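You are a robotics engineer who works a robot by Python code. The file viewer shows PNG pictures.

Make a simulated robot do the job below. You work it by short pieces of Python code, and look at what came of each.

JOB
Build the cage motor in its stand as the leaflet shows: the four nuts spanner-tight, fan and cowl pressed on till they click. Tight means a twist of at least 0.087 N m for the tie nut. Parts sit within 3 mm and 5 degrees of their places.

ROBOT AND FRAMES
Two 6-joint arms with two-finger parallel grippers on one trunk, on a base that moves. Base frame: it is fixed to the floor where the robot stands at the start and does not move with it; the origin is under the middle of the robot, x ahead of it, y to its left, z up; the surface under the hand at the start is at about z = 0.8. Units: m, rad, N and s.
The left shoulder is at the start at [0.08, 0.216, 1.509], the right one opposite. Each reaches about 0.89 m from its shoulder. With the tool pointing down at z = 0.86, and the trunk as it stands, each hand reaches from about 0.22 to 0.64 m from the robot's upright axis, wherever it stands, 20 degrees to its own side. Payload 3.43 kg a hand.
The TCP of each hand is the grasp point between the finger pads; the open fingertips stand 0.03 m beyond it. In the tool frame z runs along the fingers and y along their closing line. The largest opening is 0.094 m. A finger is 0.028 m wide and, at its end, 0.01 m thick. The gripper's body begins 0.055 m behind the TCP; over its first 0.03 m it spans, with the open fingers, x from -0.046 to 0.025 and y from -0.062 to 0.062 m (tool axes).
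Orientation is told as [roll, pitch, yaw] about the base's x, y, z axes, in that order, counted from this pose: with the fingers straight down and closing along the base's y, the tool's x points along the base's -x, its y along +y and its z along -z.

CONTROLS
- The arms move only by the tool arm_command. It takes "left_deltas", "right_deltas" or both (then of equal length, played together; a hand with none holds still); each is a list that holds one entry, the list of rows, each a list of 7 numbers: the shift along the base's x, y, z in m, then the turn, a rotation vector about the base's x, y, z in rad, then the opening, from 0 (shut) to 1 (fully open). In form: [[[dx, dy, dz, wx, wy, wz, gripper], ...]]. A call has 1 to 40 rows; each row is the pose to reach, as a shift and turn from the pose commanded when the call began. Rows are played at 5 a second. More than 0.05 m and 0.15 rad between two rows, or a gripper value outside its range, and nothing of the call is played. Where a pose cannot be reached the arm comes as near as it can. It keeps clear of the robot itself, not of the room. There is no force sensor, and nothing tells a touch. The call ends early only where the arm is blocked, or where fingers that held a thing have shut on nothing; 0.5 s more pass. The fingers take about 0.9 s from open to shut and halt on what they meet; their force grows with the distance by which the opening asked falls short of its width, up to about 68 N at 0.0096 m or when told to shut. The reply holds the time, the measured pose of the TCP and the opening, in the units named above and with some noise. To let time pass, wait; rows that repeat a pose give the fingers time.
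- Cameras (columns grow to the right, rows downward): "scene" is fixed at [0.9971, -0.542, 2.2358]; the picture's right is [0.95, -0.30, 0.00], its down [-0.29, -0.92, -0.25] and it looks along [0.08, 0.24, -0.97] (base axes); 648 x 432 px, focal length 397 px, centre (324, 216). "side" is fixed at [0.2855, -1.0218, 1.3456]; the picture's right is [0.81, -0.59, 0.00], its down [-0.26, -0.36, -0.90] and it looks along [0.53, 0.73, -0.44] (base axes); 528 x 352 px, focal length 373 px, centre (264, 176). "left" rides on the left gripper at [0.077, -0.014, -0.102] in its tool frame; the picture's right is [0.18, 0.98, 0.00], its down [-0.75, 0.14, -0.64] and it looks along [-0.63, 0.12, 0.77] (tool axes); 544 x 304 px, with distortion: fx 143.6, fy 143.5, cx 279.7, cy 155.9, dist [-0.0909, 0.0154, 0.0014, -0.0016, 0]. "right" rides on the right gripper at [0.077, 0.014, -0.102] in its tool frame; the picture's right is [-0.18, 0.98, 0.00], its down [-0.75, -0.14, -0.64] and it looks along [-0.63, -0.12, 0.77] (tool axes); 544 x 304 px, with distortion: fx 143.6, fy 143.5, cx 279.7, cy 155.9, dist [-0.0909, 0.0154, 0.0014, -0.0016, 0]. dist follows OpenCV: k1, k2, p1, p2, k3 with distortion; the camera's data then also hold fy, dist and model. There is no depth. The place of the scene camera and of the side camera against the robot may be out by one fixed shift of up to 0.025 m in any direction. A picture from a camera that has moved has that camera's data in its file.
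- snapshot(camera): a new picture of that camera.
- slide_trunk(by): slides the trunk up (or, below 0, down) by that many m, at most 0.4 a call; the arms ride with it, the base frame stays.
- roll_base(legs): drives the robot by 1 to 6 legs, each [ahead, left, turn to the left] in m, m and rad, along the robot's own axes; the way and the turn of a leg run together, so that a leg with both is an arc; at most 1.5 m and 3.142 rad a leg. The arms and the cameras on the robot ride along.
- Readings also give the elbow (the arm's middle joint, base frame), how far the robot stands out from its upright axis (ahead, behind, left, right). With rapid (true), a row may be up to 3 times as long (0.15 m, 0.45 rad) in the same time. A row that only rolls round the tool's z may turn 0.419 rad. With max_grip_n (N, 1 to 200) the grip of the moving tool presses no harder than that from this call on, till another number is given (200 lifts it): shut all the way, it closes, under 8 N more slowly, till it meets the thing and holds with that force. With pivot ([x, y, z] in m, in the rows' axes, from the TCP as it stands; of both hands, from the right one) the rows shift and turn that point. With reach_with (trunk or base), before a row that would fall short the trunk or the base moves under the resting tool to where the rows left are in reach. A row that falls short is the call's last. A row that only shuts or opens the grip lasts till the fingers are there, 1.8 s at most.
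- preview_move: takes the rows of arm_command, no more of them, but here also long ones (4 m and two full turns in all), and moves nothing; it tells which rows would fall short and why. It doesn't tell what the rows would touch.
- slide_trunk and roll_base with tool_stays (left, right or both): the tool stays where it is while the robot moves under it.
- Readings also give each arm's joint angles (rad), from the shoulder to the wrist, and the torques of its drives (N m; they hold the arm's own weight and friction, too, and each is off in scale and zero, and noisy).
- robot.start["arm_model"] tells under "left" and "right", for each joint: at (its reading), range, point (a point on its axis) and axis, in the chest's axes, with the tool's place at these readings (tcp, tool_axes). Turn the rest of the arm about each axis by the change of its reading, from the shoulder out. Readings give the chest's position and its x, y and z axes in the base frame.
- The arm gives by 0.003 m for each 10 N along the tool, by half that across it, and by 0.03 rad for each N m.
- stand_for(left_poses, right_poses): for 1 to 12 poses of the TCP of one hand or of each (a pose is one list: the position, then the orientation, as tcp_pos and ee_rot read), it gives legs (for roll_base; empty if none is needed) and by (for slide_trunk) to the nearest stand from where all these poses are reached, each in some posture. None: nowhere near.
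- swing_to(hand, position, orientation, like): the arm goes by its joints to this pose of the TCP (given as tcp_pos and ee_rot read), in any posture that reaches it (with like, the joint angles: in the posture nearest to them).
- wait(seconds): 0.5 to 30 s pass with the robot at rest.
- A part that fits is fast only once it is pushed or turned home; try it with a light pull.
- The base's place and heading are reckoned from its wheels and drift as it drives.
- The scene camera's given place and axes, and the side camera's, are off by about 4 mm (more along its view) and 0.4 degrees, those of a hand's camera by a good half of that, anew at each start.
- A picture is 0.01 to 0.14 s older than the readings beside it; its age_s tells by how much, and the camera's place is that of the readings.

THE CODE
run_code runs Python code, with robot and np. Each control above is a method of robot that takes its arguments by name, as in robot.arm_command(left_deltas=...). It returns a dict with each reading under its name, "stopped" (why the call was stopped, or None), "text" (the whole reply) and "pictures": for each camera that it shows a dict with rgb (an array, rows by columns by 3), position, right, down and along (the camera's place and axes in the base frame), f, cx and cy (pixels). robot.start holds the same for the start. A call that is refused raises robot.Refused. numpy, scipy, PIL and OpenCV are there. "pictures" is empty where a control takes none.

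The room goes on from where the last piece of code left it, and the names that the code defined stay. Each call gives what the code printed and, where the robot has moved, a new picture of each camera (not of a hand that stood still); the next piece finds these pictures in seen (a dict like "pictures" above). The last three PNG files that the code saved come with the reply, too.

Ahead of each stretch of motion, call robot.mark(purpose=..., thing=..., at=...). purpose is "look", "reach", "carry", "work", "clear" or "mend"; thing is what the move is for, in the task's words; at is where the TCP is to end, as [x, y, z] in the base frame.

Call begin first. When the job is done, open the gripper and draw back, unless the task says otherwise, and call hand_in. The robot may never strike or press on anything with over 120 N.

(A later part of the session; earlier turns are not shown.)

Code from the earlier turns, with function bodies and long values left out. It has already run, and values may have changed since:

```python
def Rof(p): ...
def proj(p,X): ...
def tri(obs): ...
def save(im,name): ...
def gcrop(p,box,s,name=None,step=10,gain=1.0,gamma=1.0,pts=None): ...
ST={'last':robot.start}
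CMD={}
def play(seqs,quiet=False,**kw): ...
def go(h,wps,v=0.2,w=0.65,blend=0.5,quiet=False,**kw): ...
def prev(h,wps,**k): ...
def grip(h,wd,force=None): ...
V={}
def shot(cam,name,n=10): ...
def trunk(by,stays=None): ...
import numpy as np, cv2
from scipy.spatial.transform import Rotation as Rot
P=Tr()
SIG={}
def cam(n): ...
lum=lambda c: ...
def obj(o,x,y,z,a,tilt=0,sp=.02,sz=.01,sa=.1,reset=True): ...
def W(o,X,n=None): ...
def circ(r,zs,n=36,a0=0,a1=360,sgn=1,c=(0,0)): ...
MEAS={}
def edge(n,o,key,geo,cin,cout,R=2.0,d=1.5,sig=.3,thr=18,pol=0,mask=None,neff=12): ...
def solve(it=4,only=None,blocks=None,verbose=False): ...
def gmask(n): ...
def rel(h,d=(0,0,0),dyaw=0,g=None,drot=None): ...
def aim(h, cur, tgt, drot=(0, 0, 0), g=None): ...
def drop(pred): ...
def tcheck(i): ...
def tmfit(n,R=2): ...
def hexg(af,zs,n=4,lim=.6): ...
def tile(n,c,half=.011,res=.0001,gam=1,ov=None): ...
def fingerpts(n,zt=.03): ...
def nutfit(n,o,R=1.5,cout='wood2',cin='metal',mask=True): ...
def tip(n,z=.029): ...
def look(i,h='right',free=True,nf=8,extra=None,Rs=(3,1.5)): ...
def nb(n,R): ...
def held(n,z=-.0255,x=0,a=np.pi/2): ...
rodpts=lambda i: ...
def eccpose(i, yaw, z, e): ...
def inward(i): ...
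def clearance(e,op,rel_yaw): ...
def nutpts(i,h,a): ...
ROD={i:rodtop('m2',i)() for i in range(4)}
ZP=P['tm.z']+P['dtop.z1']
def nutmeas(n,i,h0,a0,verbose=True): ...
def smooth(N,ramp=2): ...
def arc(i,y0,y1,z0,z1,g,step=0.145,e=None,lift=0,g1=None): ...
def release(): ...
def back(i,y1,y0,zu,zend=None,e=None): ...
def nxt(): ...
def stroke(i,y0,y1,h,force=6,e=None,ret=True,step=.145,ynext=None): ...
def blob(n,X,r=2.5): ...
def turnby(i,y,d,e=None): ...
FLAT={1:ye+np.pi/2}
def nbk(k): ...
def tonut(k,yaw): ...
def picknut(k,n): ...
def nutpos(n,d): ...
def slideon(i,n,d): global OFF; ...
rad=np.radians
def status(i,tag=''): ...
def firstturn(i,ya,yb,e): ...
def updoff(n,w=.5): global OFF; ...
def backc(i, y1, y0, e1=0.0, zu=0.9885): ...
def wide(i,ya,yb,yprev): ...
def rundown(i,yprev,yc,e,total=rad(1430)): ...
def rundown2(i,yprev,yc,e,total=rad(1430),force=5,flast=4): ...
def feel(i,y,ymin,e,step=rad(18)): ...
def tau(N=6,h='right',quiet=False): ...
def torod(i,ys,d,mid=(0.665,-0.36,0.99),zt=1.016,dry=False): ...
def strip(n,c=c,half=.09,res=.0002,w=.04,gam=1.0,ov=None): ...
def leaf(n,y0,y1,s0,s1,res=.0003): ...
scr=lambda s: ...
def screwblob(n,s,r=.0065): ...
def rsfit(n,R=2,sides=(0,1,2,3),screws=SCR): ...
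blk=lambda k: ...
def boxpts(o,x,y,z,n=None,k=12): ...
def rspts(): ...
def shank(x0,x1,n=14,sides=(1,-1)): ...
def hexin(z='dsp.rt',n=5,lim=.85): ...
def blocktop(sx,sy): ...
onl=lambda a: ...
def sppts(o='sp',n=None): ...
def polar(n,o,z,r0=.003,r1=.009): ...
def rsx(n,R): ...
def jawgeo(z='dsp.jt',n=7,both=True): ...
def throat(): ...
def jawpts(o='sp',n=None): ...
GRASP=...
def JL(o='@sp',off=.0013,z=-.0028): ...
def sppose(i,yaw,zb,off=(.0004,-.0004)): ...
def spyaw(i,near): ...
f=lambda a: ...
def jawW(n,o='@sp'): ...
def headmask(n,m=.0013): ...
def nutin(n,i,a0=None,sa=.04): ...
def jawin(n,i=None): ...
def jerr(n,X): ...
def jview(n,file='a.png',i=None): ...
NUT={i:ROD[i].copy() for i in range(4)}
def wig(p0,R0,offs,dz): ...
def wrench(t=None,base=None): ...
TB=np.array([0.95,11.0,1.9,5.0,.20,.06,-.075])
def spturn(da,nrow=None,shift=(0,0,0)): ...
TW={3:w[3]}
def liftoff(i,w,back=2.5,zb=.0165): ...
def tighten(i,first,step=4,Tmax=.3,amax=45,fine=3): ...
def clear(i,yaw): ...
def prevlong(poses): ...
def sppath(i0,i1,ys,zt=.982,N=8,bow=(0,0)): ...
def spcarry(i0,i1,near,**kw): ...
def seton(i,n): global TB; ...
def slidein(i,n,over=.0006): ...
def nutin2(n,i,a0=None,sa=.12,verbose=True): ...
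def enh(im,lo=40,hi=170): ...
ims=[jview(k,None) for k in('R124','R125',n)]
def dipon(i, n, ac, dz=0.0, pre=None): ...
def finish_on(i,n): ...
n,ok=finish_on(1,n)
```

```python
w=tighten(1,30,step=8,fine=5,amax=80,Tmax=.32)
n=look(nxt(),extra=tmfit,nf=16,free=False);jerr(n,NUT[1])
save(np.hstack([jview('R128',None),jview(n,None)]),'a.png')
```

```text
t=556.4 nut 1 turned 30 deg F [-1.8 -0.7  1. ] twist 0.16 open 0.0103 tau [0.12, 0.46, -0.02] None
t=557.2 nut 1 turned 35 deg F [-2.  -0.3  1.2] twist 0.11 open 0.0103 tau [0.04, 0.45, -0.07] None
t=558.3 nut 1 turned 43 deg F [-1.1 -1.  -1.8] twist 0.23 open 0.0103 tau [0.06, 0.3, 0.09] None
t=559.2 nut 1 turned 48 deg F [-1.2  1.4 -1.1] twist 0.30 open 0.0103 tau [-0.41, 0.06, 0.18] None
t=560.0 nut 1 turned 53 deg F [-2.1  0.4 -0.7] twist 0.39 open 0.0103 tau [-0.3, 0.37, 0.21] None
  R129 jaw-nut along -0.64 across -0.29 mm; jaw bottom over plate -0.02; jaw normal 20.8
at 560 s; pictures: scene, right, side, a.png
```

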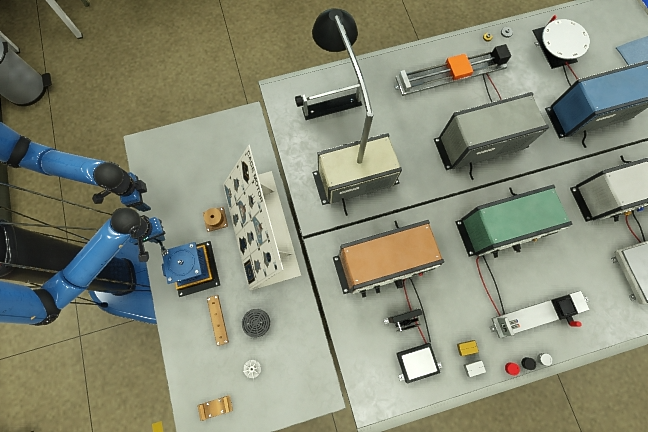

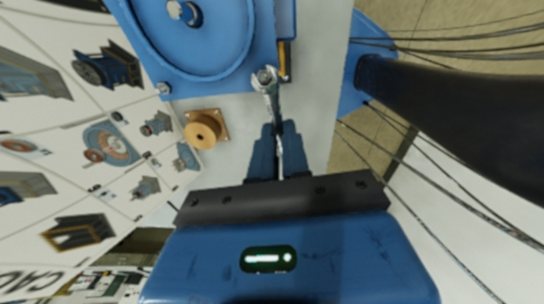

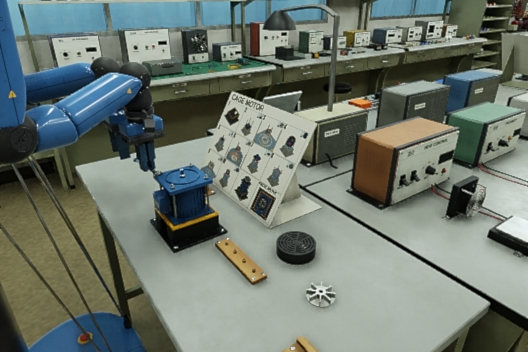

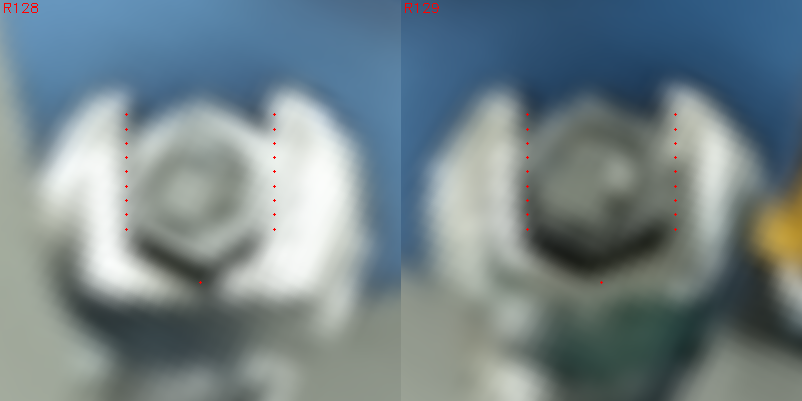

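```python
TW[1]=.39
liftoff(1,w*.6,back=2.5,zb=.0175)
n=look(nxt(),extra=tmfit,nf=16);_,_,aj=jerr(n,NUT[1]);X,a=nutin2(n,1,aj);FLAT[1]=a;im1=jview(n,None,1)
n,a=spcarry(1,0,103,zt=.970,N=2)
X,a=nutin2(n,0);save(np.hstack([im1,jview(n,None,0)]),'a.png')
```

```text
t=562.5 right pos [ 0.5738 -0.1191  0.9941] rot [-0.001 -0.002  1.7  ] open 0.0103 err mm [-0.8 -0.1 -1.8] erot [ 0.0021 -0.0007 -0.0026] stopped None
   q [-0.506, -0.208, 0.0, 2.066, 0.002, -1.855, -1.19] tau [1.24, 7.5, 1.83, 5.31, 0.12, -0.06, -0.13] chest [0.2521, -0.0392, 1.5084]
  R130 jaw-nut along -0.77 across -0.98 mm; jaw bottom over plate 17.19; jaw normal 22.7
   R130 nut 1 d mm [ 0.24 -0.12] flat 22.2 +- 2.2 pts [28, 3]
t=564.7 right pos [ 0.6554 -0.1228  0.9914] rot [0.    0.003 1.793] open 0.0103 err mm [-1.5 -0.6 -1. ] erot [-0.0029 -0.0007 -0.0029] stopped None
   q [-0.387, -0.007, 0.0, 1.855, -0.003, -1.848, -1.401] tau [0.28, 10.8, 1.81, 5.22, 0.02, -0.02, -0.01] chest [0.2519, -0.0393, 1.5084]
  nut 0 d mm [-0.14 -0.45] flat 27.7 +- 2.5 pts 15
  R131 jaw-nut along -0.54 across -1.72 mm; jaw bottom over plate 14.53; jaw normal 28.0
   R131 nut 0 d mm [-0.28 -0.61] flat 24.0 +- 2.4 pts [24, 0]
at 565 s; pictures: scene, right, side, a.png
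```

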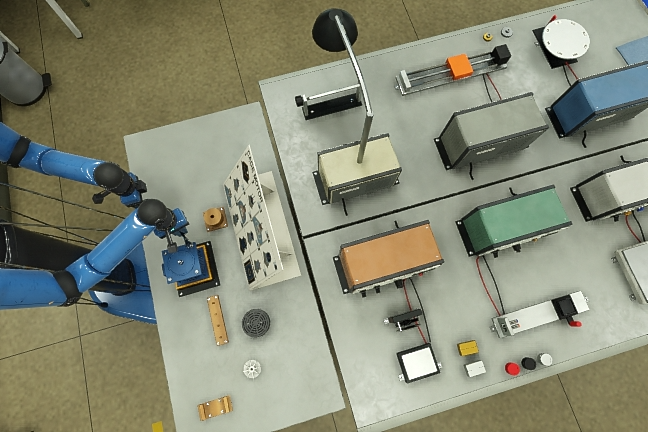

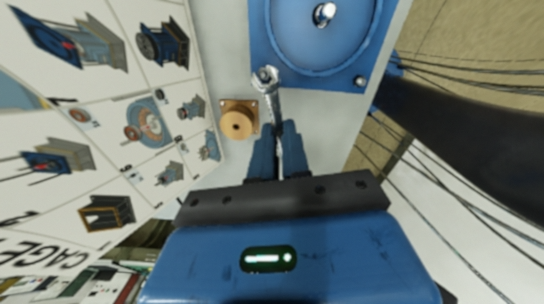

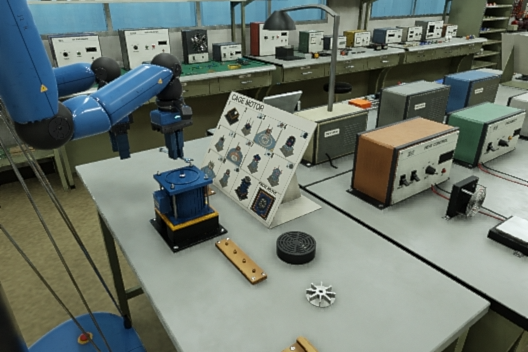

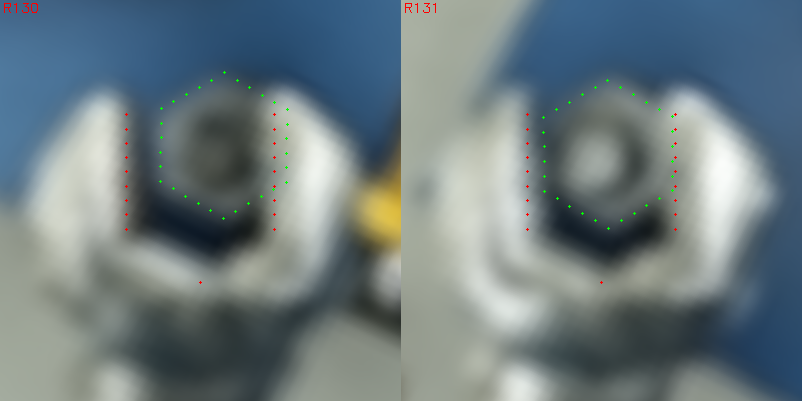

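```python
def seton2(i,n):
    global TB
    X=NUT[i];Ts=[ST['last']['right_joint torques']]
    p0,R0,_=CMD['right'];c=p0+R0.apply(JL());a=R0.as_euler('xyz')[2]+P['@sp.a']+P['dsp.ja'];u=np.array([np.cos(a),np.sin(a),0]);v=np.cross([0,0,1],u)
    off=jawW(n)-c
    def row(roll,s,zb,g=0.):
        dR=Rot.from_rotvec(u*rad(roll));return (np.r_[X[:2],ZP+zb]+s*v-off+dR.apply(p0-c),dR*R0,g)
    go('right',[row(1,-.0008,.0125,None),row(4,-.0008,.0066,None)],v=.016,blend=.3,quiet=True)
    n=look(nxt(),extra=tmfit,nf=16);Ts.append(ST['last']['right_joint torques'])
    X2,a=nutin(n,i);X=NUT[i]=(X+X2)/2;al,ac,_=jerr(n,X)
    off=jawW(n)-(CMD['right'][0]+CMD['right'][1].apply(JL()))
    TB=np.mean(Ts,0);TB[4:]=(np.array(Ts[0])[4:]+np.array([.16,.05,-.07])*[2,2,8])/(1+np.array([2,2,8]))
    robot.mark(purpose='work',thing='tie nut',at=list(row(0,0,.001)[0]))
    seq=[row(4,-.0009,z) for z in(.0056,.0042,.0031)]+[row(4,s*1e-3,.0028) for s in(-.6,-.3,0,.3,.6)]+[row(3,.0006,.0026),row(2,.0004,.0024),row(1,.0002,.0022),row(0,.0001,.0020)]
    play({'right':seq},quiet=True)
    return finish_on(i,n)
n,ok=seton2(0,n);print(ok)
```

```text
nut 0 d mm [-0.04 -0.39] flat 27.9 +- 2.2 pts 6
  R132 jaw-nut along 0.52 across -0.69 mm; jaw bottom over plate 6.46; jaw normal 27.9
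  R133 jaw-nut along -0.13 across -0.10 mm; jaw bottom over plate 2.58; jaw normal 28.0
  F,T [-0.71 -0.37 -0.37  0.02]
  R134 jaw-nut along -0.10 across -0.17 mm; jaw bottom over plate 1.40; jaw normal 28.2
  F,T [-1.29  0.   -0.31 -0.03]
True
at 570 s; pictures: scene, right, side, a.png
```

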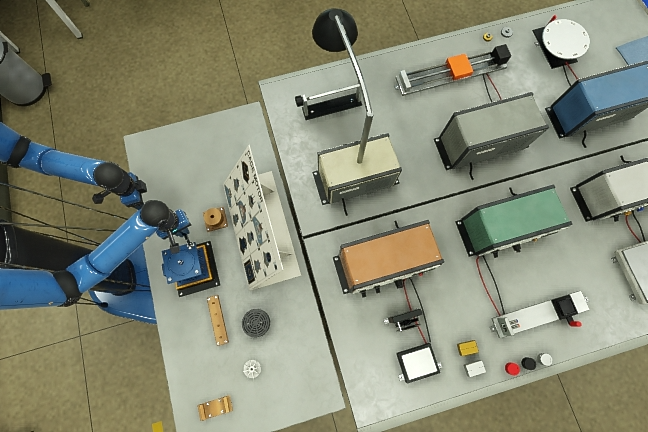

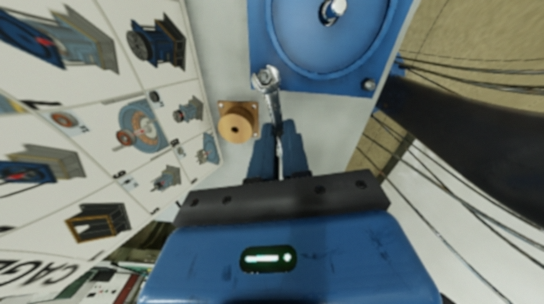

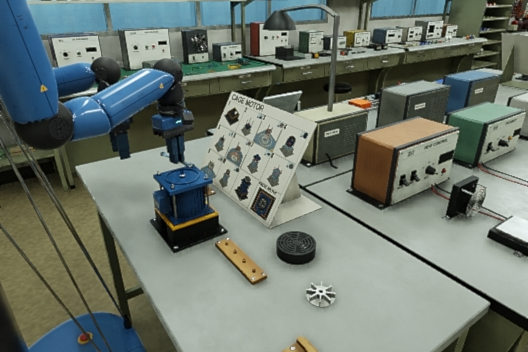

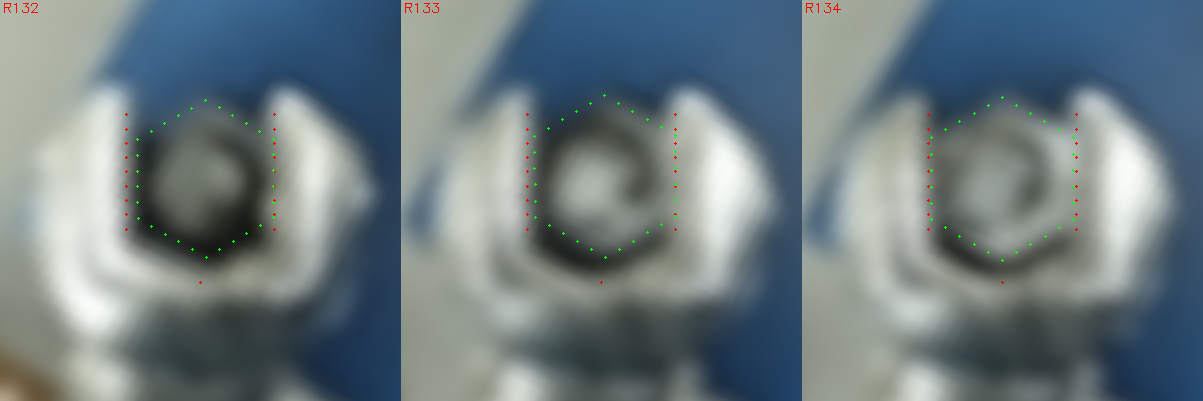

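```python
w=tighten(0,32,step=8,fine=5,amax=85,Tmax=.33)
n=look(nxt(),extra=tmfit,nf=16,free=False);jerr(n,NUT[0])
save(np.hstack([jview('R134',None),jview(n,None)]),'a.png')
```

```text
t=572.4 nut 0 turned 32 deg F [ 0.4  0.7 -1.2] twist 0.10 open 0.0103 tau [-0.09, -0.17, 0.05] None
t=573.4 nut 0 turned 40 deg F [-1.4 -0.1 -0.1] twist 0.16 open 0.0103 tau [0.03, 0.33, 0.03] None
t=574.3 nut 0 turned 45 deg F [-0.7 -1.4 -0.3] twist 0.12 open 0.0103 tau [0.35, 0.26, 0.06] None
t=575.3 nut 0 turned 53 deg F [ 1.2  0.8 -0.4] twist 0.26 open 0.0103 tau [0.0, -0.33, 0.22] None
t=576.1 nut 0 turned 58 deg F [-2.2  1.7 -1.9] twist 0.39 open 0.0103 tau [-0.49, 0.29, 0.17] None
  R135 jaw-nut along -0.54 across -0.41 mm; jaw bottom over plate 2.07; jaw normal 30.7
at 576 s; pictures: scene, right, side, a.png
```

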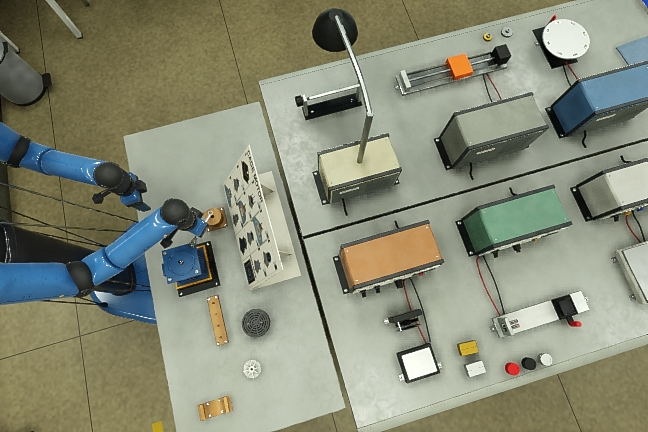

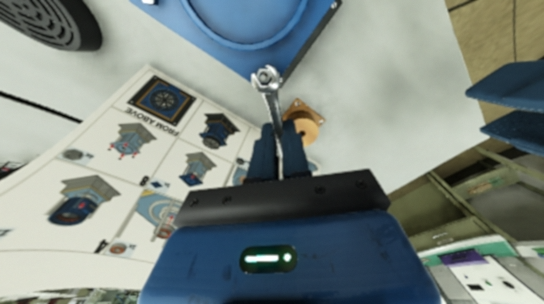

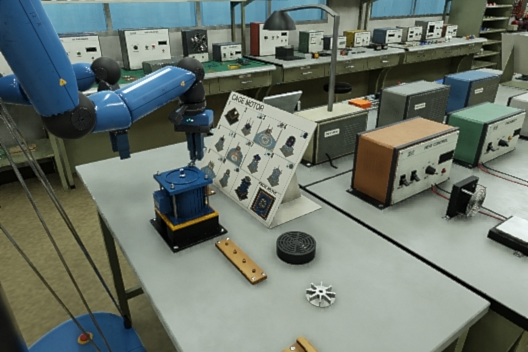

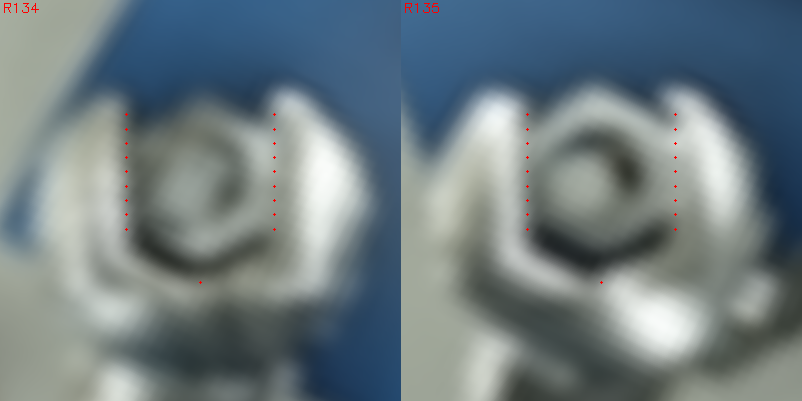

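```python
TW[0]=.39
liftoff(0,w*.6,back=2.5,zb=.0160)
n=look(nxt(),extra=tmfit,nf=16);_,_,aj=jerr(n,NUT[0]);X,a=nutin2(n,0,aj);FLAT[0]=a;im1=jview(n,None,0)
FLAT[2]=rad(19)
n,a=spcarry(0,2,-85,zt=.982,N=5)
X,a=nutin2(n,2);save(np.hstack([im1,jview(n,None,2)]),'a.png')
```

```text
t=577.9 right pos [ 0.7105 -0.135   0.9936] rot [0.002 0.001 0.827] open 0.0101 err mm [ 0.6 -2.  -0.9] erot [ 0.0006  0.0021 -0.0002] stopped None
   q [-0.307, 0.122, 0.0, 1.712, 0.002, -1.834, -0.515] tau [0.97, 14.45, 1.94, 4.69, 0.13, -0.1, -0.08] chest [0.2521, -0.0392, 1.5084]
  R136 jaw-nut along -0.87 across -0.11 mm; jaw bottom over plate 17.02; jaw normal 32.7
   R136 nut 0 d mm [ 0.26 -0.42] flat 32.4 +- 2.3 pts [29, 0]
t=583.2 right pos [ 0.5872 -0.3214  0.9927] rot [-0.006 -0.003 -1.504] open 0.0101 err mm [-0.8 -0.7  0.3] erot [-0.0034  0.0058  0.0023] stopped None
   q [0.255, -0.243, 0.0, 2.086, -0.003, -1.848, 1.251] tau [0.86, 6.54, 1.89, 5.0, 0.11, 0.11, -0.06] chest [0.2521, -0.0393, 1.5084]
  nut 2 d mm [ 0.16 -0.12] flat 17.8 +- 1.9 pts 18
  R137 jaw-nut along 0.15 across 1.56 mm; jaw bottom over plate 14.98; jaw normal 19.2
   R137 nut 2 d mm [-0.38 -0.44] flat 16.6 +- 2.2 pts [25, 0]
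at 583 s; pictures: scene, right, side, a.png
```

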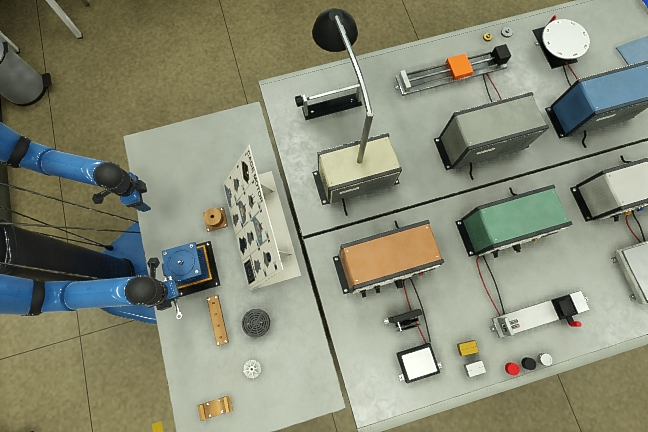

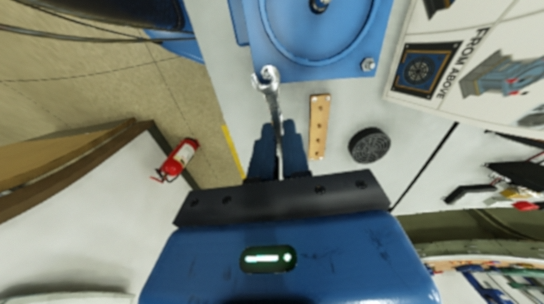

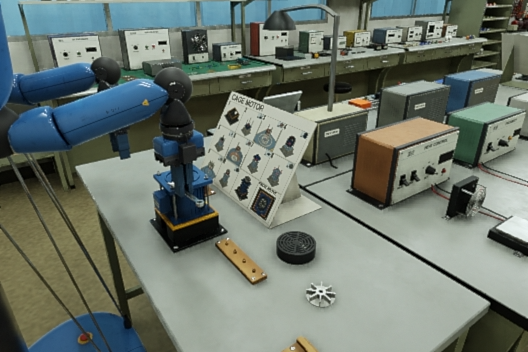

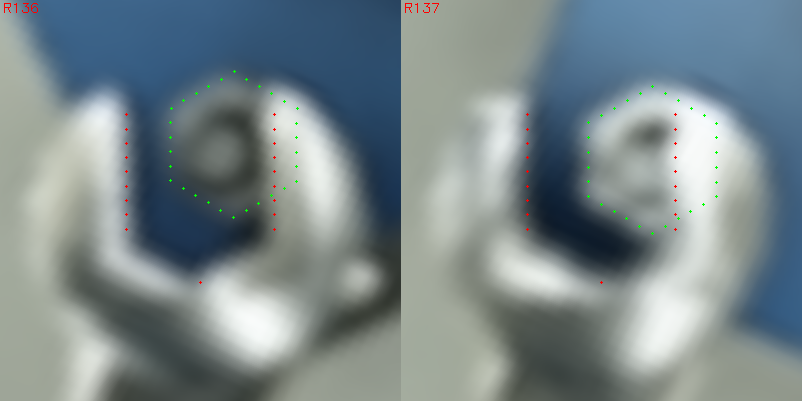

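```python
n,ok=seton2(2,n);print(ok)
if ok:
    n0=n;w=tighten(2,32,step=8,fine=5,amax=85,Tmax=.33)
    n=look(nxt(),extra=tmfit,nf=16,free=False);jerr(n,NUT[2])
    save(np.hstack([jview(n0,None),jview(n,None)]),'b.png')
```

```text
nut 2 d mm [0.19 0.02] flat 20.1 +- 1.7 pts 20
  R138 jaw-nut along 0.13 across -0.75 mm; jaw bottom over plate 6.29; jaw normal 19.2
  R139 jaw-nut along 0.19 across 0.23 mm; jaw bottom over plate 2.87; jaw normal 18.8
  F,T [ 0.27  0.14 -0.05 -0.05]
  R140 jaw-nut along -0.20 across -0.28 mm; jaw bottom over plate -0.18; jaw normal 18.8
  F,T [ 0.06 -0.05 -0.02  0.  ]
True
t=591.0 nut 2 turned 32 deg F [ 1.  -3.7 -0.7] twist 0.22 open 0.0101 tau [0.93, -0.36, 0.01] None
t=591.9 nut 2 turned 37 deg F [-0.  -3.5  0.5] twist 0.15 open 0.0101 tau [0.9, -0.12, -0.02] None
t=592.9 nut 2 turned 42 deg F [ 0.6 -2.6 -0.1] twist 0.25 open 0.0101 tau [0.66, -0.2, 0.07] None
t=593.8 nut 2 turned 47 deg F [-1.   1.8  0.8] twist 0.20 open 0.0104 tau [-0.3, 0.4, 0.24] None
t=594.7 nut 2 turned 52 deg F [ 0.5 -2.6 -0.6] twist 0.38 open 0.0104 tau [0.67, -0.15, 0.18] None
  R141 jaw-nut along 0.06 across 0.05 mm; jaw bottom over plate 0.48; jaw normal 27.2
at 595 s; pictures: scene, right, side, a.png, b.png
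```

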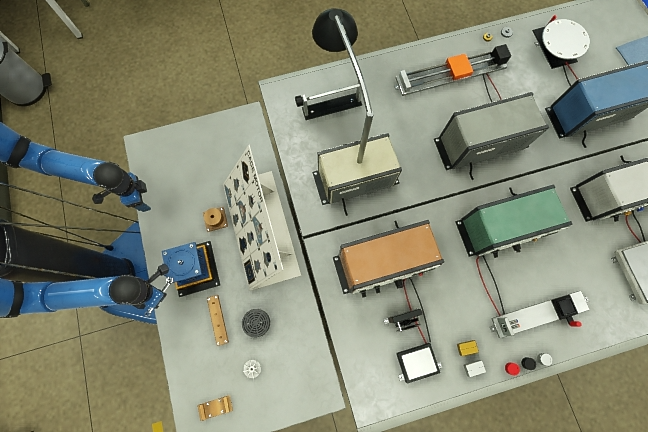

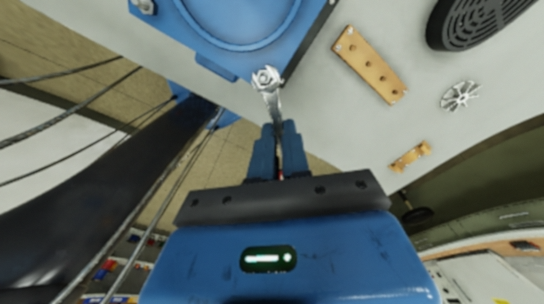

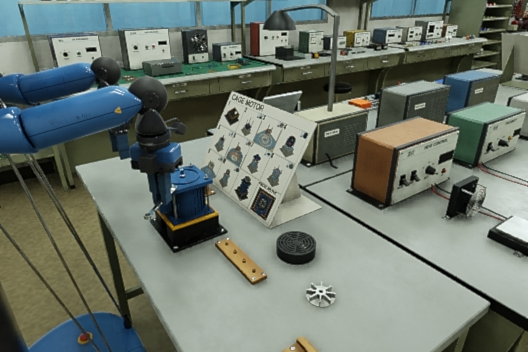

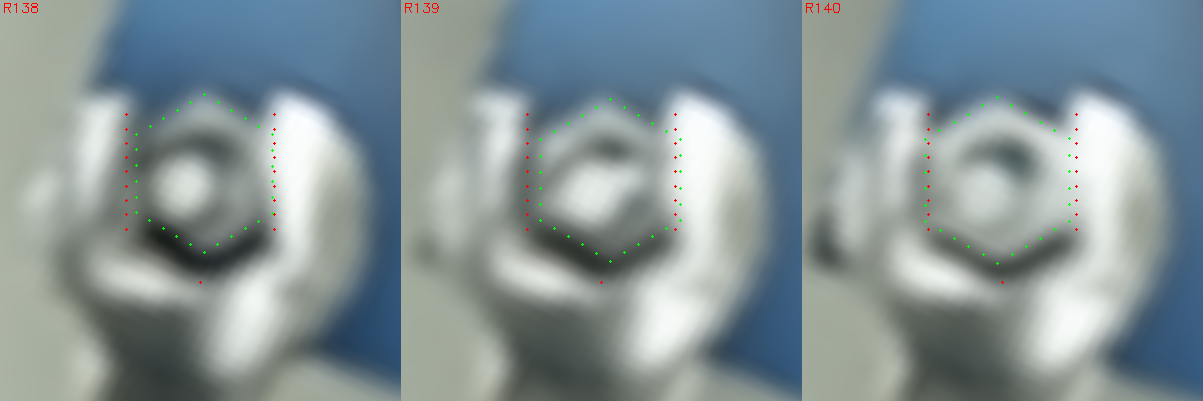

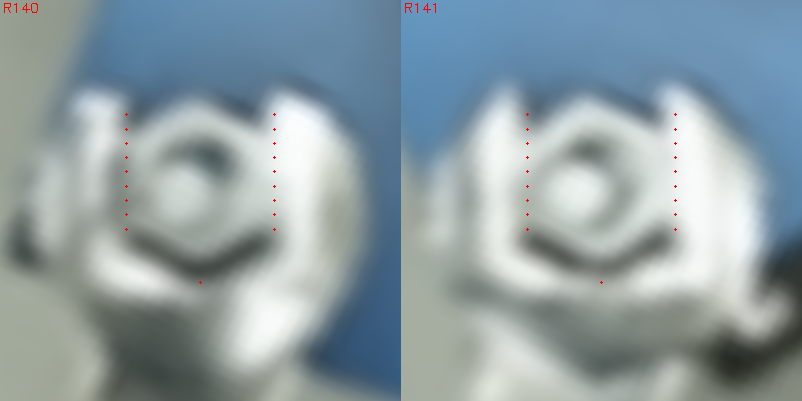

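```python
TW[2]=.38
liftoff(2,w*.6,back=2.5,zb=.0180)
n=look(nxt(),extra=tmfit,nf=16);_,_,aj=jerr(n,NUT[2]);X,a=nutin2(n,2,aj);FLAT[2]=a;jview(n,'a.png',2)
gp=GRASP[0];gy=GRASP[1].as_euler('xyz')[2]-2*np.pi;print(gp,gy)
robot.mark(purpose='carry',thing='spanner',at=list(gp))
p=CMD['right'][0].copy();y0=CMD['right'][1].as_euler('xyz')[2];f=lambda a:y0+a*(gy-y0)
go('right',[(p+[0,-.02,.008],None,None),([0.565,-0.50,0.995],f(.5),None),([gp[0]-.002,gp[1]+.012,0.945],f(.98),None),(gp+[0,0,.065+.007],gy,None)],v=.2,w=.7,blend=.4)
trunk(-0.065)
n=look(nxt(),nf=16,extra=rsx)
for x in(.022,.102): print('spanner - rest place mm',np.round((W('@sp',[x,0,0],n)-W('sp',[x,0,0]))*1e3,1))
gcrop(cam(n),(225,45,335,180),6,'b.png',pts=[rspts(),jawpts('@sp',n)])
```

```text
t=596.8 right pos [ 0.5444 -0.3067  0.9954] rot [ 0.003  0.    -2.375] open 0.01 err mm [-0.1 -0.9 -0.6] erot [-0.0022 -0.0021 -0.0048] stopped None
   q [0.237, -0.377, 0.0, 2.199, -0.002, -1.819, 2.142] tau [1.39, 3.28, 1.68, 5.35, 0.23, -0.06, -0.12] chest [0.252, -0.0383, 1.508]
  R142 jaw-nut along 0.19 across -0.71 mm; jaw bottom over plate 18.41; jaw normal 29.2
   R142 nut 2 d mm [0.25 0.31] flat 30.5 +- 2.7 pts [30, 0]
[ 0.595  -0.6953  0.8402] -3.168592653589793
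t=599.9 right pos [ 0.5934 -0.6958  0.9123] rot [-0.003  0.002  3.118] open 0.01 err mm [-1.6 -0.5  0.1] erot [ 0.0029 -0.0021  0.0034] stopped None
   q [1.04, 0.499, 0.0, 0.901, 0.002, -1.401, 2.129] tau [0.29, 20.85, 1.99, 5.13, 0.06, -0.07, -0.03] chest [0.2519, -0.0383, 1.508]
t=601.2 left pos [0.5524 0.0287 0.9095] rot [-0.004 -0.004 -0.002] open 0.061 err mm [ 0.4 -1.3 -0.5] erot [-0.004 -0.004 -0.002] stopped None
   q [-0.59, -0.248, 0.0, 2.035, 0.002, -1.782, 0.585] tau [0.19, 4.37, 0.84, 5.72, -0.01, 0.09, 0.2] chest [0.2513, -0.0393, 1.4417]
t=601.2 right pos [ 0.5925 -0.6964  0.8481] rot [-0.004  0.     3.118] open 0.01 err mm [-2.5 -1.1  0.9] erot [ 0.004  -0.0001  0.0034] stopped None
   q [1.038, 0.499, 0.0, 0.901, 0.002, -1.403, 2.131] tau [0.87, 21.81, 1.94, 4.63, 0.17, 0.06, -0.07] chest [0.2513, -0.0393, 1.4417]
[-0.775, 0.065]
spanner - rest place mm [-1.7  1.1  6.6]
spanner - rest place mm [-1.7  1.2  6.5]
at 601 s; pictures: scene, right, left, side, a.png, b.png
```

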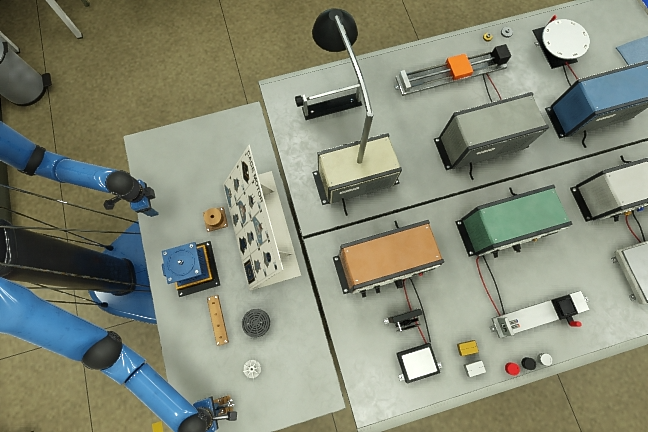

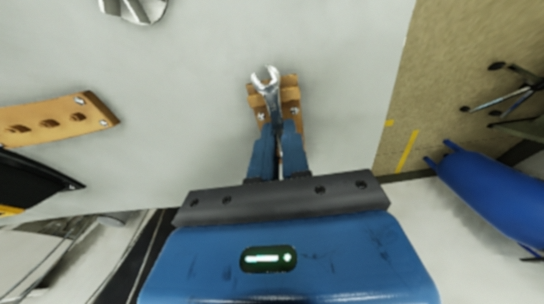

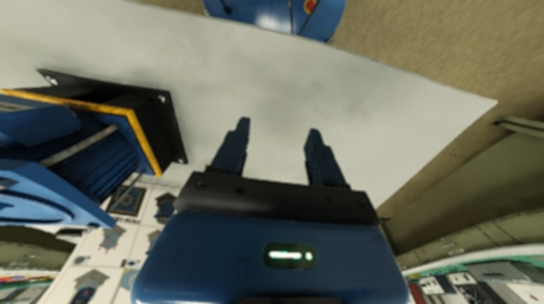

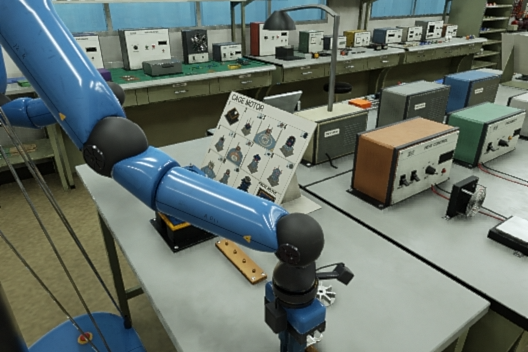

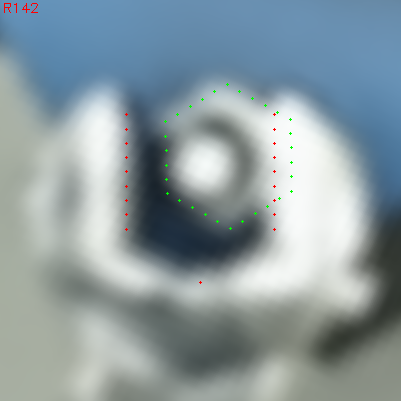

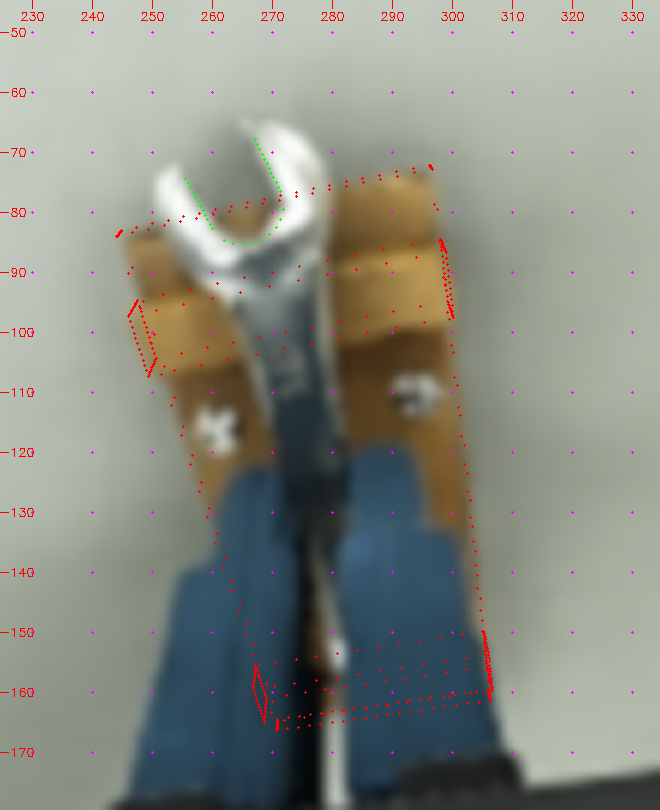

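```python
cur=W('@sp',[.068,0,0],n);tg=W('sp',[.068,0,0])
go('right',[aim('right',cur,tg+[0,0,.002]),aim('right',cur,tg+[0,0,-.0005])],v=.02,blend=.3)
robot.mark(purpose='clear',thing='spanner',at=list(CMD['right'][0]+[0,0,.03]))
grip('right',.026)
n=look(nxt(),nf=16,extra=rsx);gcrop(cam(n),(225,45,335,180),5,'a.png',pts=[sppts(),jawpts()])
shot('scene','S13',30);shot('side','D13',30)
def bestviews(X,r,k=12):
    out=[]
    for n in V:
        if n[0] in 'RL' and 'v_'+n+'.0' in P:
            c=cam(n);Y=X+circ(r,[0],12)()[0][0];uv=proj(c,Y);Xc=(Y-c['position'])@Rof(c)
            if (uv[:,0]>3).all() and (uv[:,0]<541).all() and (uv[:,1]>3).all() and (uv[:,1]<301).all() and gmask(n)(uv).all() and (np.hypot(Xc[:,0],Xc[:,1])<2.2*Xc[:,2]).all():
                d=c['position']-X;out.append((round(cv2.contourArea(uv.astype(np.float32))),n,round(np.degrees(np.arctan2(d[2],np.hypot(*d[:2])))),round(np.degrees(np.arctan2(d[1],d[0])))))
    out.sort(key=lambda a:-a[0]);return out[:k]
F0=np.array([.739,-.614,.808]);bv=bestviews(F0,.031,16);print(bv)
def persp(n,X,half=.045,res=.00025,pts=None,gam=1):
    c=cam(n);d=X-c['position'];d/=np.linalg.norm(d);r=np.cross(d,[0,0,1]);r/=np.linalg.norm(r);dn=np.cross(d,r);s=np.arange(-half,half,res)
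    A,B=np.meshgrid(s,s);uv=proj(c,X+A[...,None]*r+B[...,None]*dn).astype(np.float32)
    im=((np.clip(cv2.remap(c['rgb'].astype(np.float32),uv[...,0],uv[...,1],cv2.INTER_CUBIC),0,255)/255)**gam*255).astype(np.uint8).copy();cv2.putText(im,n,(2,12),0,.45,(255,0,0),1)
    for k,Q in enumerate(pts or []):
        D=Q-c['position'];D=D*((X-c['position'])@d/(D@d))[:,None]+c['position']-X
        for q_ in D: cv2.circle(im,(int(round((q_@r+half)/res)),int(round((q_@dn+half)/res))),1,[(255,0,0),(0,255,0),(255,255,0)][k%3],-1)
    return im
nm=[b[1] for b in bv[:6]]+['D13','S13'];ims=[persp(k,F0,.04) for k in nm];save(np.vstack([np.hstack(ims[:4]),np.hstack(ims[4:])]),'b.png')
```

```text
t=602.3 right pos [ 0.5963 -0.6953  0.8411] rot [ 0.003 -0.005  3.117] open 0.01 err mm [-0.4  1.2  1. ] erot [-0.0029  0.0051  0.0024] stopped None
   q [1.031, 0.513, 0.0, 0.857, -0.007, -1.37, 2.138] tau [1.34, 20.19, 1.93, 4.97, 0.16, -0.03, -0.12] chest [0.2514, -0.0391, 1.4417]
t=603.1 right pos [ 0.5956 -0.696   0.8387] rot [-0.003 -0.001  3.116] open 0.0261 err mm [-1.1  0.5 -1.4] erot [0.003  0.0009 0.0014] stopped None
   q [1.035, 0.513, 0.0, 0.852, 0.0, -1.367, 2.135] tau [1.24, 20.48, 1.97, 4.65, 0.29, 0.08, -0.1] chest [0.2515, -0.0396, 1.4417]
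[(888, 'L8', 24, 117), (678, 'R141', 36, 110), (660, 'L7', 26, 117), (559, 'R3', 58, 119), (539, 'R142', 38, 110), (494, 'L9', 31, 117), (488, 'L34', 31, 117), (466, 'L41', 33, 117), (453, 'R121', 38, 97), (450, 'L33', 33, 117), (437, 'R1', 63, 119), (435, 'L40', 34, 117), (419, 'L39', 35, 117), (406, 'L32', 36, 117), (403, 'L42', 36, 117), (398, 'R122', 39, 97)]
at 603 s; pictures: scene, right, side, a.png, b.png
```

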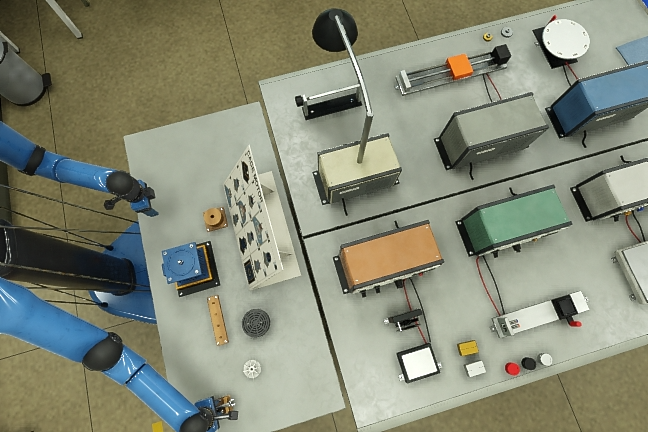

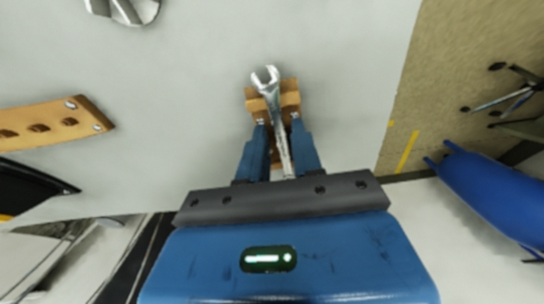

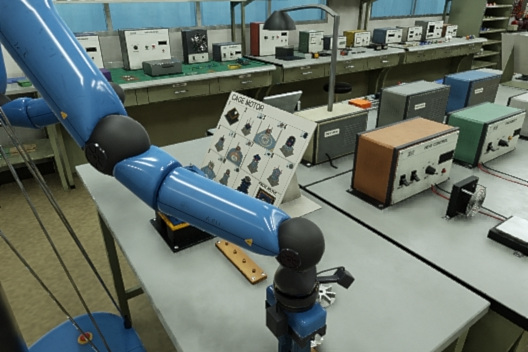

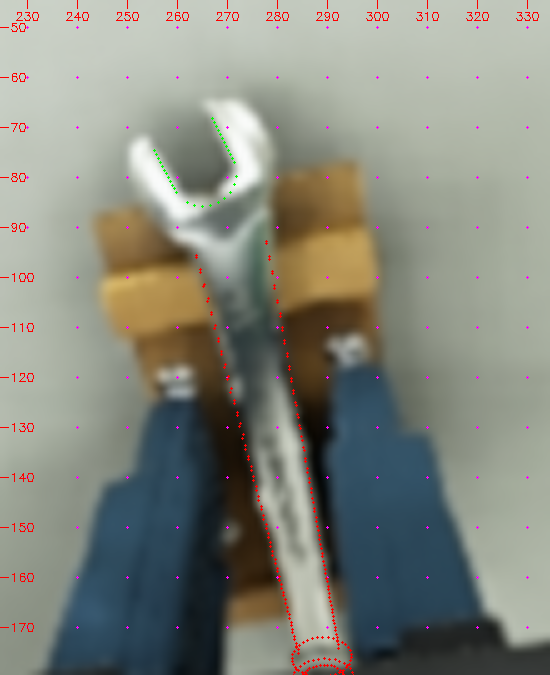

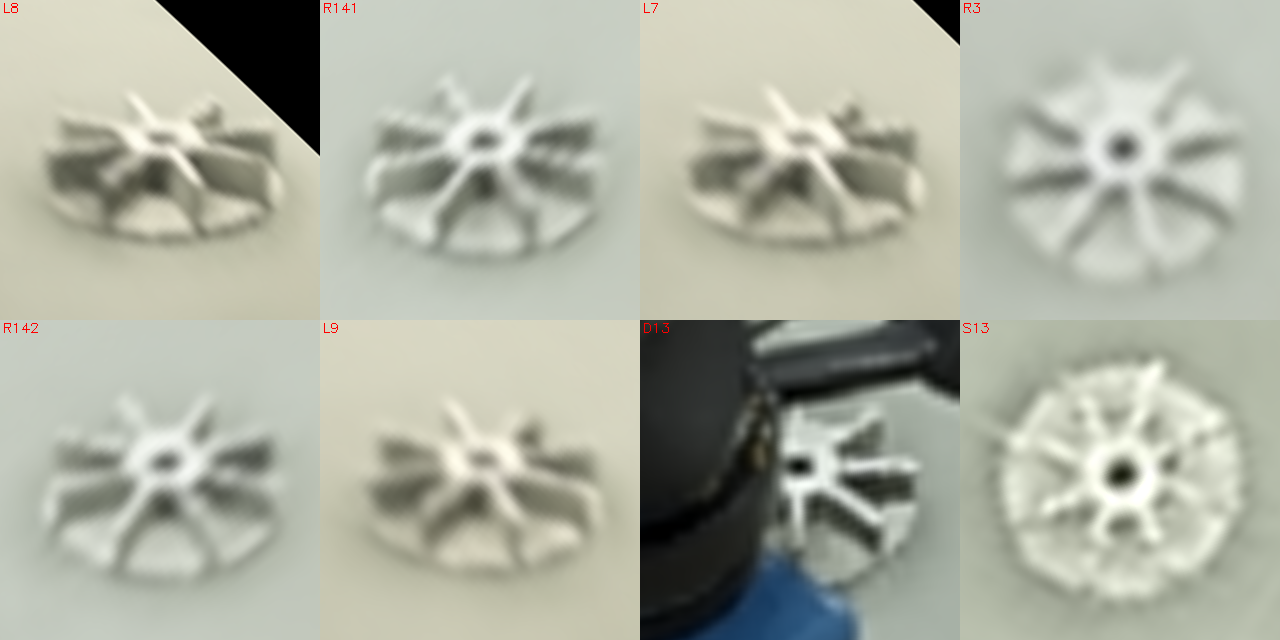

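```python
def darkblob(n,X,r=.0075,sign=1):
    c=cam(n);X=np.array(X,float)
    for it in range(5):
        a=np.arange(-r,r+1e-9,.0003);dx,dy=np.meshgrid(a,a);Y=X+np.stack([dx,dy,0*dx],-1);uv=proj(c,Y).astype(np.float32)
        L=sign*lum(cv2.remap(c['rgb'].astype(np.float32),uv[...,0],uv[...,1],cv2.INTER_CUBIC));m=np.hypot(dx,dy)<r*.8
        lo=L[m].min();hi=np.percentile(L[m],90);w=np.clip((lo+.55*(hi-lo))-L,0,None)*m;X=(Y*w[...,None]).sum((0,1))/w.sum()
    return proj(c,X)
X=np.array([.7385,-.614,.814]);obs=[(cam(k),darkblob(k,X)) for k in('R141','R142','R3','R121','R122','D12','S13')];Xf,res=tri(obs);print(Xf,res)
bv=bestviews(np.array([.6277,-.2208,.970]),.007,60);bs=[b for b in bv if b[1][0]=='R' and int(b[1][1:])>60];print(bs)
nm=['R131','R133','R119','R121','R122','R99','R100','R93']
SH=np.array([.6277,-.2208,.970])
save(np.vstack([np.hstack([persp(k,SH-[0,0,.006],.016,.0001,pts=[SH+circ(.005,[0],24)()[0][0],SH+circ(.006,[-.015],24)()[0][0]]) for k in nm[j:j+4]]) for j in(0,4)]),'a.png')
Lp=np.array([.5536,.0274-.0305,.9731]);box=np.array([[x,0,z] for x in(-.014,.014) for z in np.linspace(-.03,.02,20)]+[[x,0,-.03] for x in np.linspace(-.014,.014,12)])
save(np.hstack([persp(k,Lp+[0,0,-.015],.035,.00018,pts=[Lp+box],gam=.7) for k in('R135','R136','R107')]),'b.png')
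```

```text
[ 0.7384 -0.6142  0.814 ] [array([ 0.1, -0.1]), array([ 0.4, -0.2]), array([0., 0.]), array([-0.7,  0.3]), array([-0.1, -0.1]), array([ 0.2, -0.2]), array([-0.1,  0.2])]
[(308, 'R100', 81, 8), (308, 'R101', 81, 8), (272, 'R119', 55, -29), (248, 'R120', 54, -30), (209, 'R121', 53, -32), (190, 'R88', 60, -20), (182, 'R122', 57, -32), (163, 'R99', 56, -71), (161, 'R102', 56, -71), (152, 'R89', 55, -11), (152, 'R90', 55, -11), (152, 'R92', 55, -11), (151, 'R91', 55, -11), (150, 'R75', 55, -101), (150, 'R76', 55, -100), (149, 'R77', 55, -101), (149, 'R78', 55, -101), (147, 'R97', 59, -71), (147, 'R98', 58, -71), (146, 'R74', 55, -100), (121, 'R93', 47, 86), (106, 'R71', 48, 1), (106, 'R72', 48, 1), (93, 'R107', 46, -87), (92, 'R103', 46, -87), (92, 'R106', 46, -87), (91, 'R61', 46, -177), (91, 'R104', 46, -87), (91, 'R105', 46, -87)]
at 603 s; pictures: a.png, b.png
```

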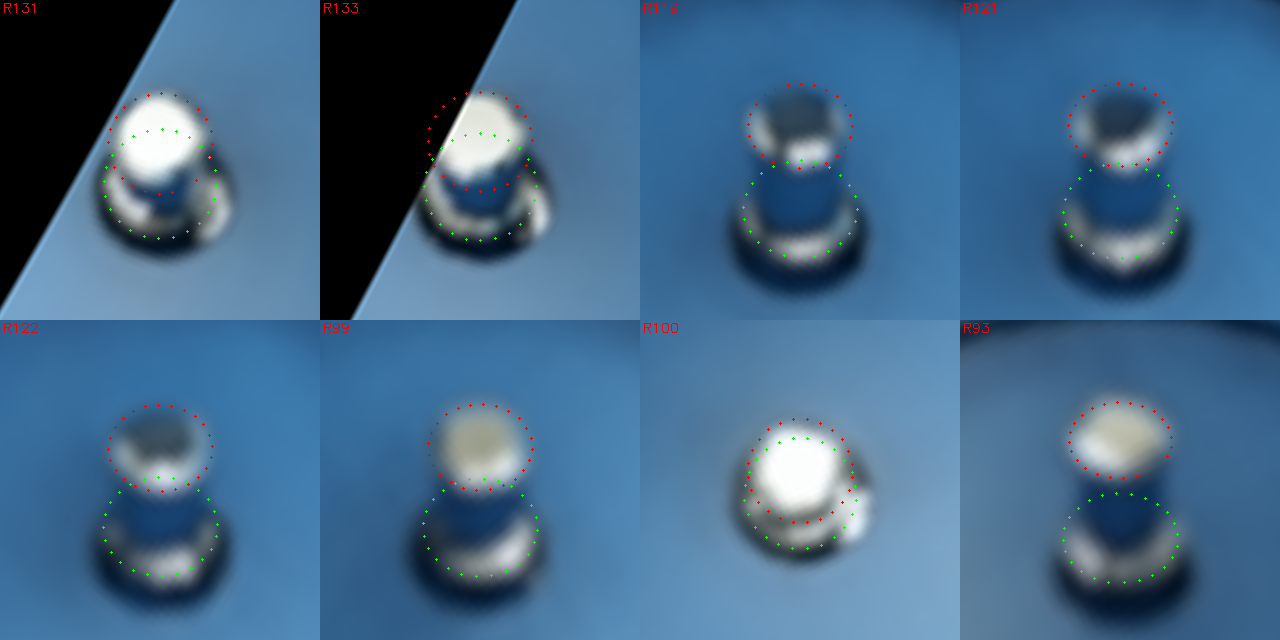

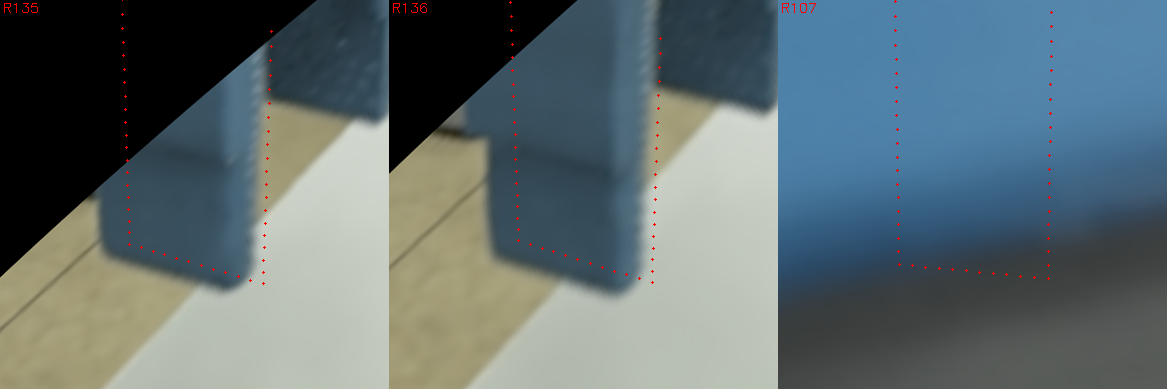

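```python
SH=np.array([.6275,-.2211,.9692])
p=CMD['right'][0].copy();y0=CMD['right'][1].as_euler('xyz')[2]-2*np.pi;yf=rad(-158.5);f=lambda a:y0+a*(yf-y0)
robot.mark(purpose='reach',thing='fan',at=[Xf[0],Xf[1],0.834])
wps=[(p+[0,0,.02],None,None),(p+[.02,.012,.04],f(.15),.04),([Xf[0]-.012,Xf[1]-.007,.876],f(.95),.076),([Xf[0],Xf[1],.853],yf,None)]
prev('right',wps+[([Xf[0],Xf[1],.833],yf,None)])
go('right',wps,v=.14,blend=.4)
n=look(nxt(),nf=24);print(n,tip(n,.03));FV=[n]
save(np.hstack([persp(n,np.r_[Xf[:2],.808],.04,.00016),tile(n,np.r_[Xf[:2],.813],.04,.00016)]),'a.png')
```

```text
every row is in reach
t=605.7 right pos [ 0.7378 -0.6141  0.8529] rot [ 0.001 -0.002 -2.766] open 0.0769 err mm [-0.6  0.1 -0.1] erot [-0.0017  0.0015  0.0003] stopped None
   q [0.728, 0.62, 0.0, 0.712, -0.002, -1.33, 2.04] tau [0.91, 22.45, 1.72, 4.85, 0.28, -0.03, -0.11] chest [0.2513, -0.0393, 1.4417]
R145 [ 0.7373 -0.6144  0.8233]
Traceback (most recent call last):
  File "code132", line 8, in <module>
    save(np.hstack([persp(n,np.r_[Xf[:2],.808],.04,.00016),tile(n,np.r_[Xf[:2],.813],.04,.00016)]),'a.png')
         ~~~~~~~~~^^^^^^^^^^^^^^^^^^^^^^^^^^^^^^^^^^^^^^^^^^^^^^^^^^^^^^^^^^^^^^^^^^^^^^^^^^^^^^^^
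ValueError: all the input array dimensions except for the concatenation axis must match exactly, but along dimension 0, the array at index 0 has size 500 and the array at index 1 has size 499
at 606 s; pictures: scene, right, side
```

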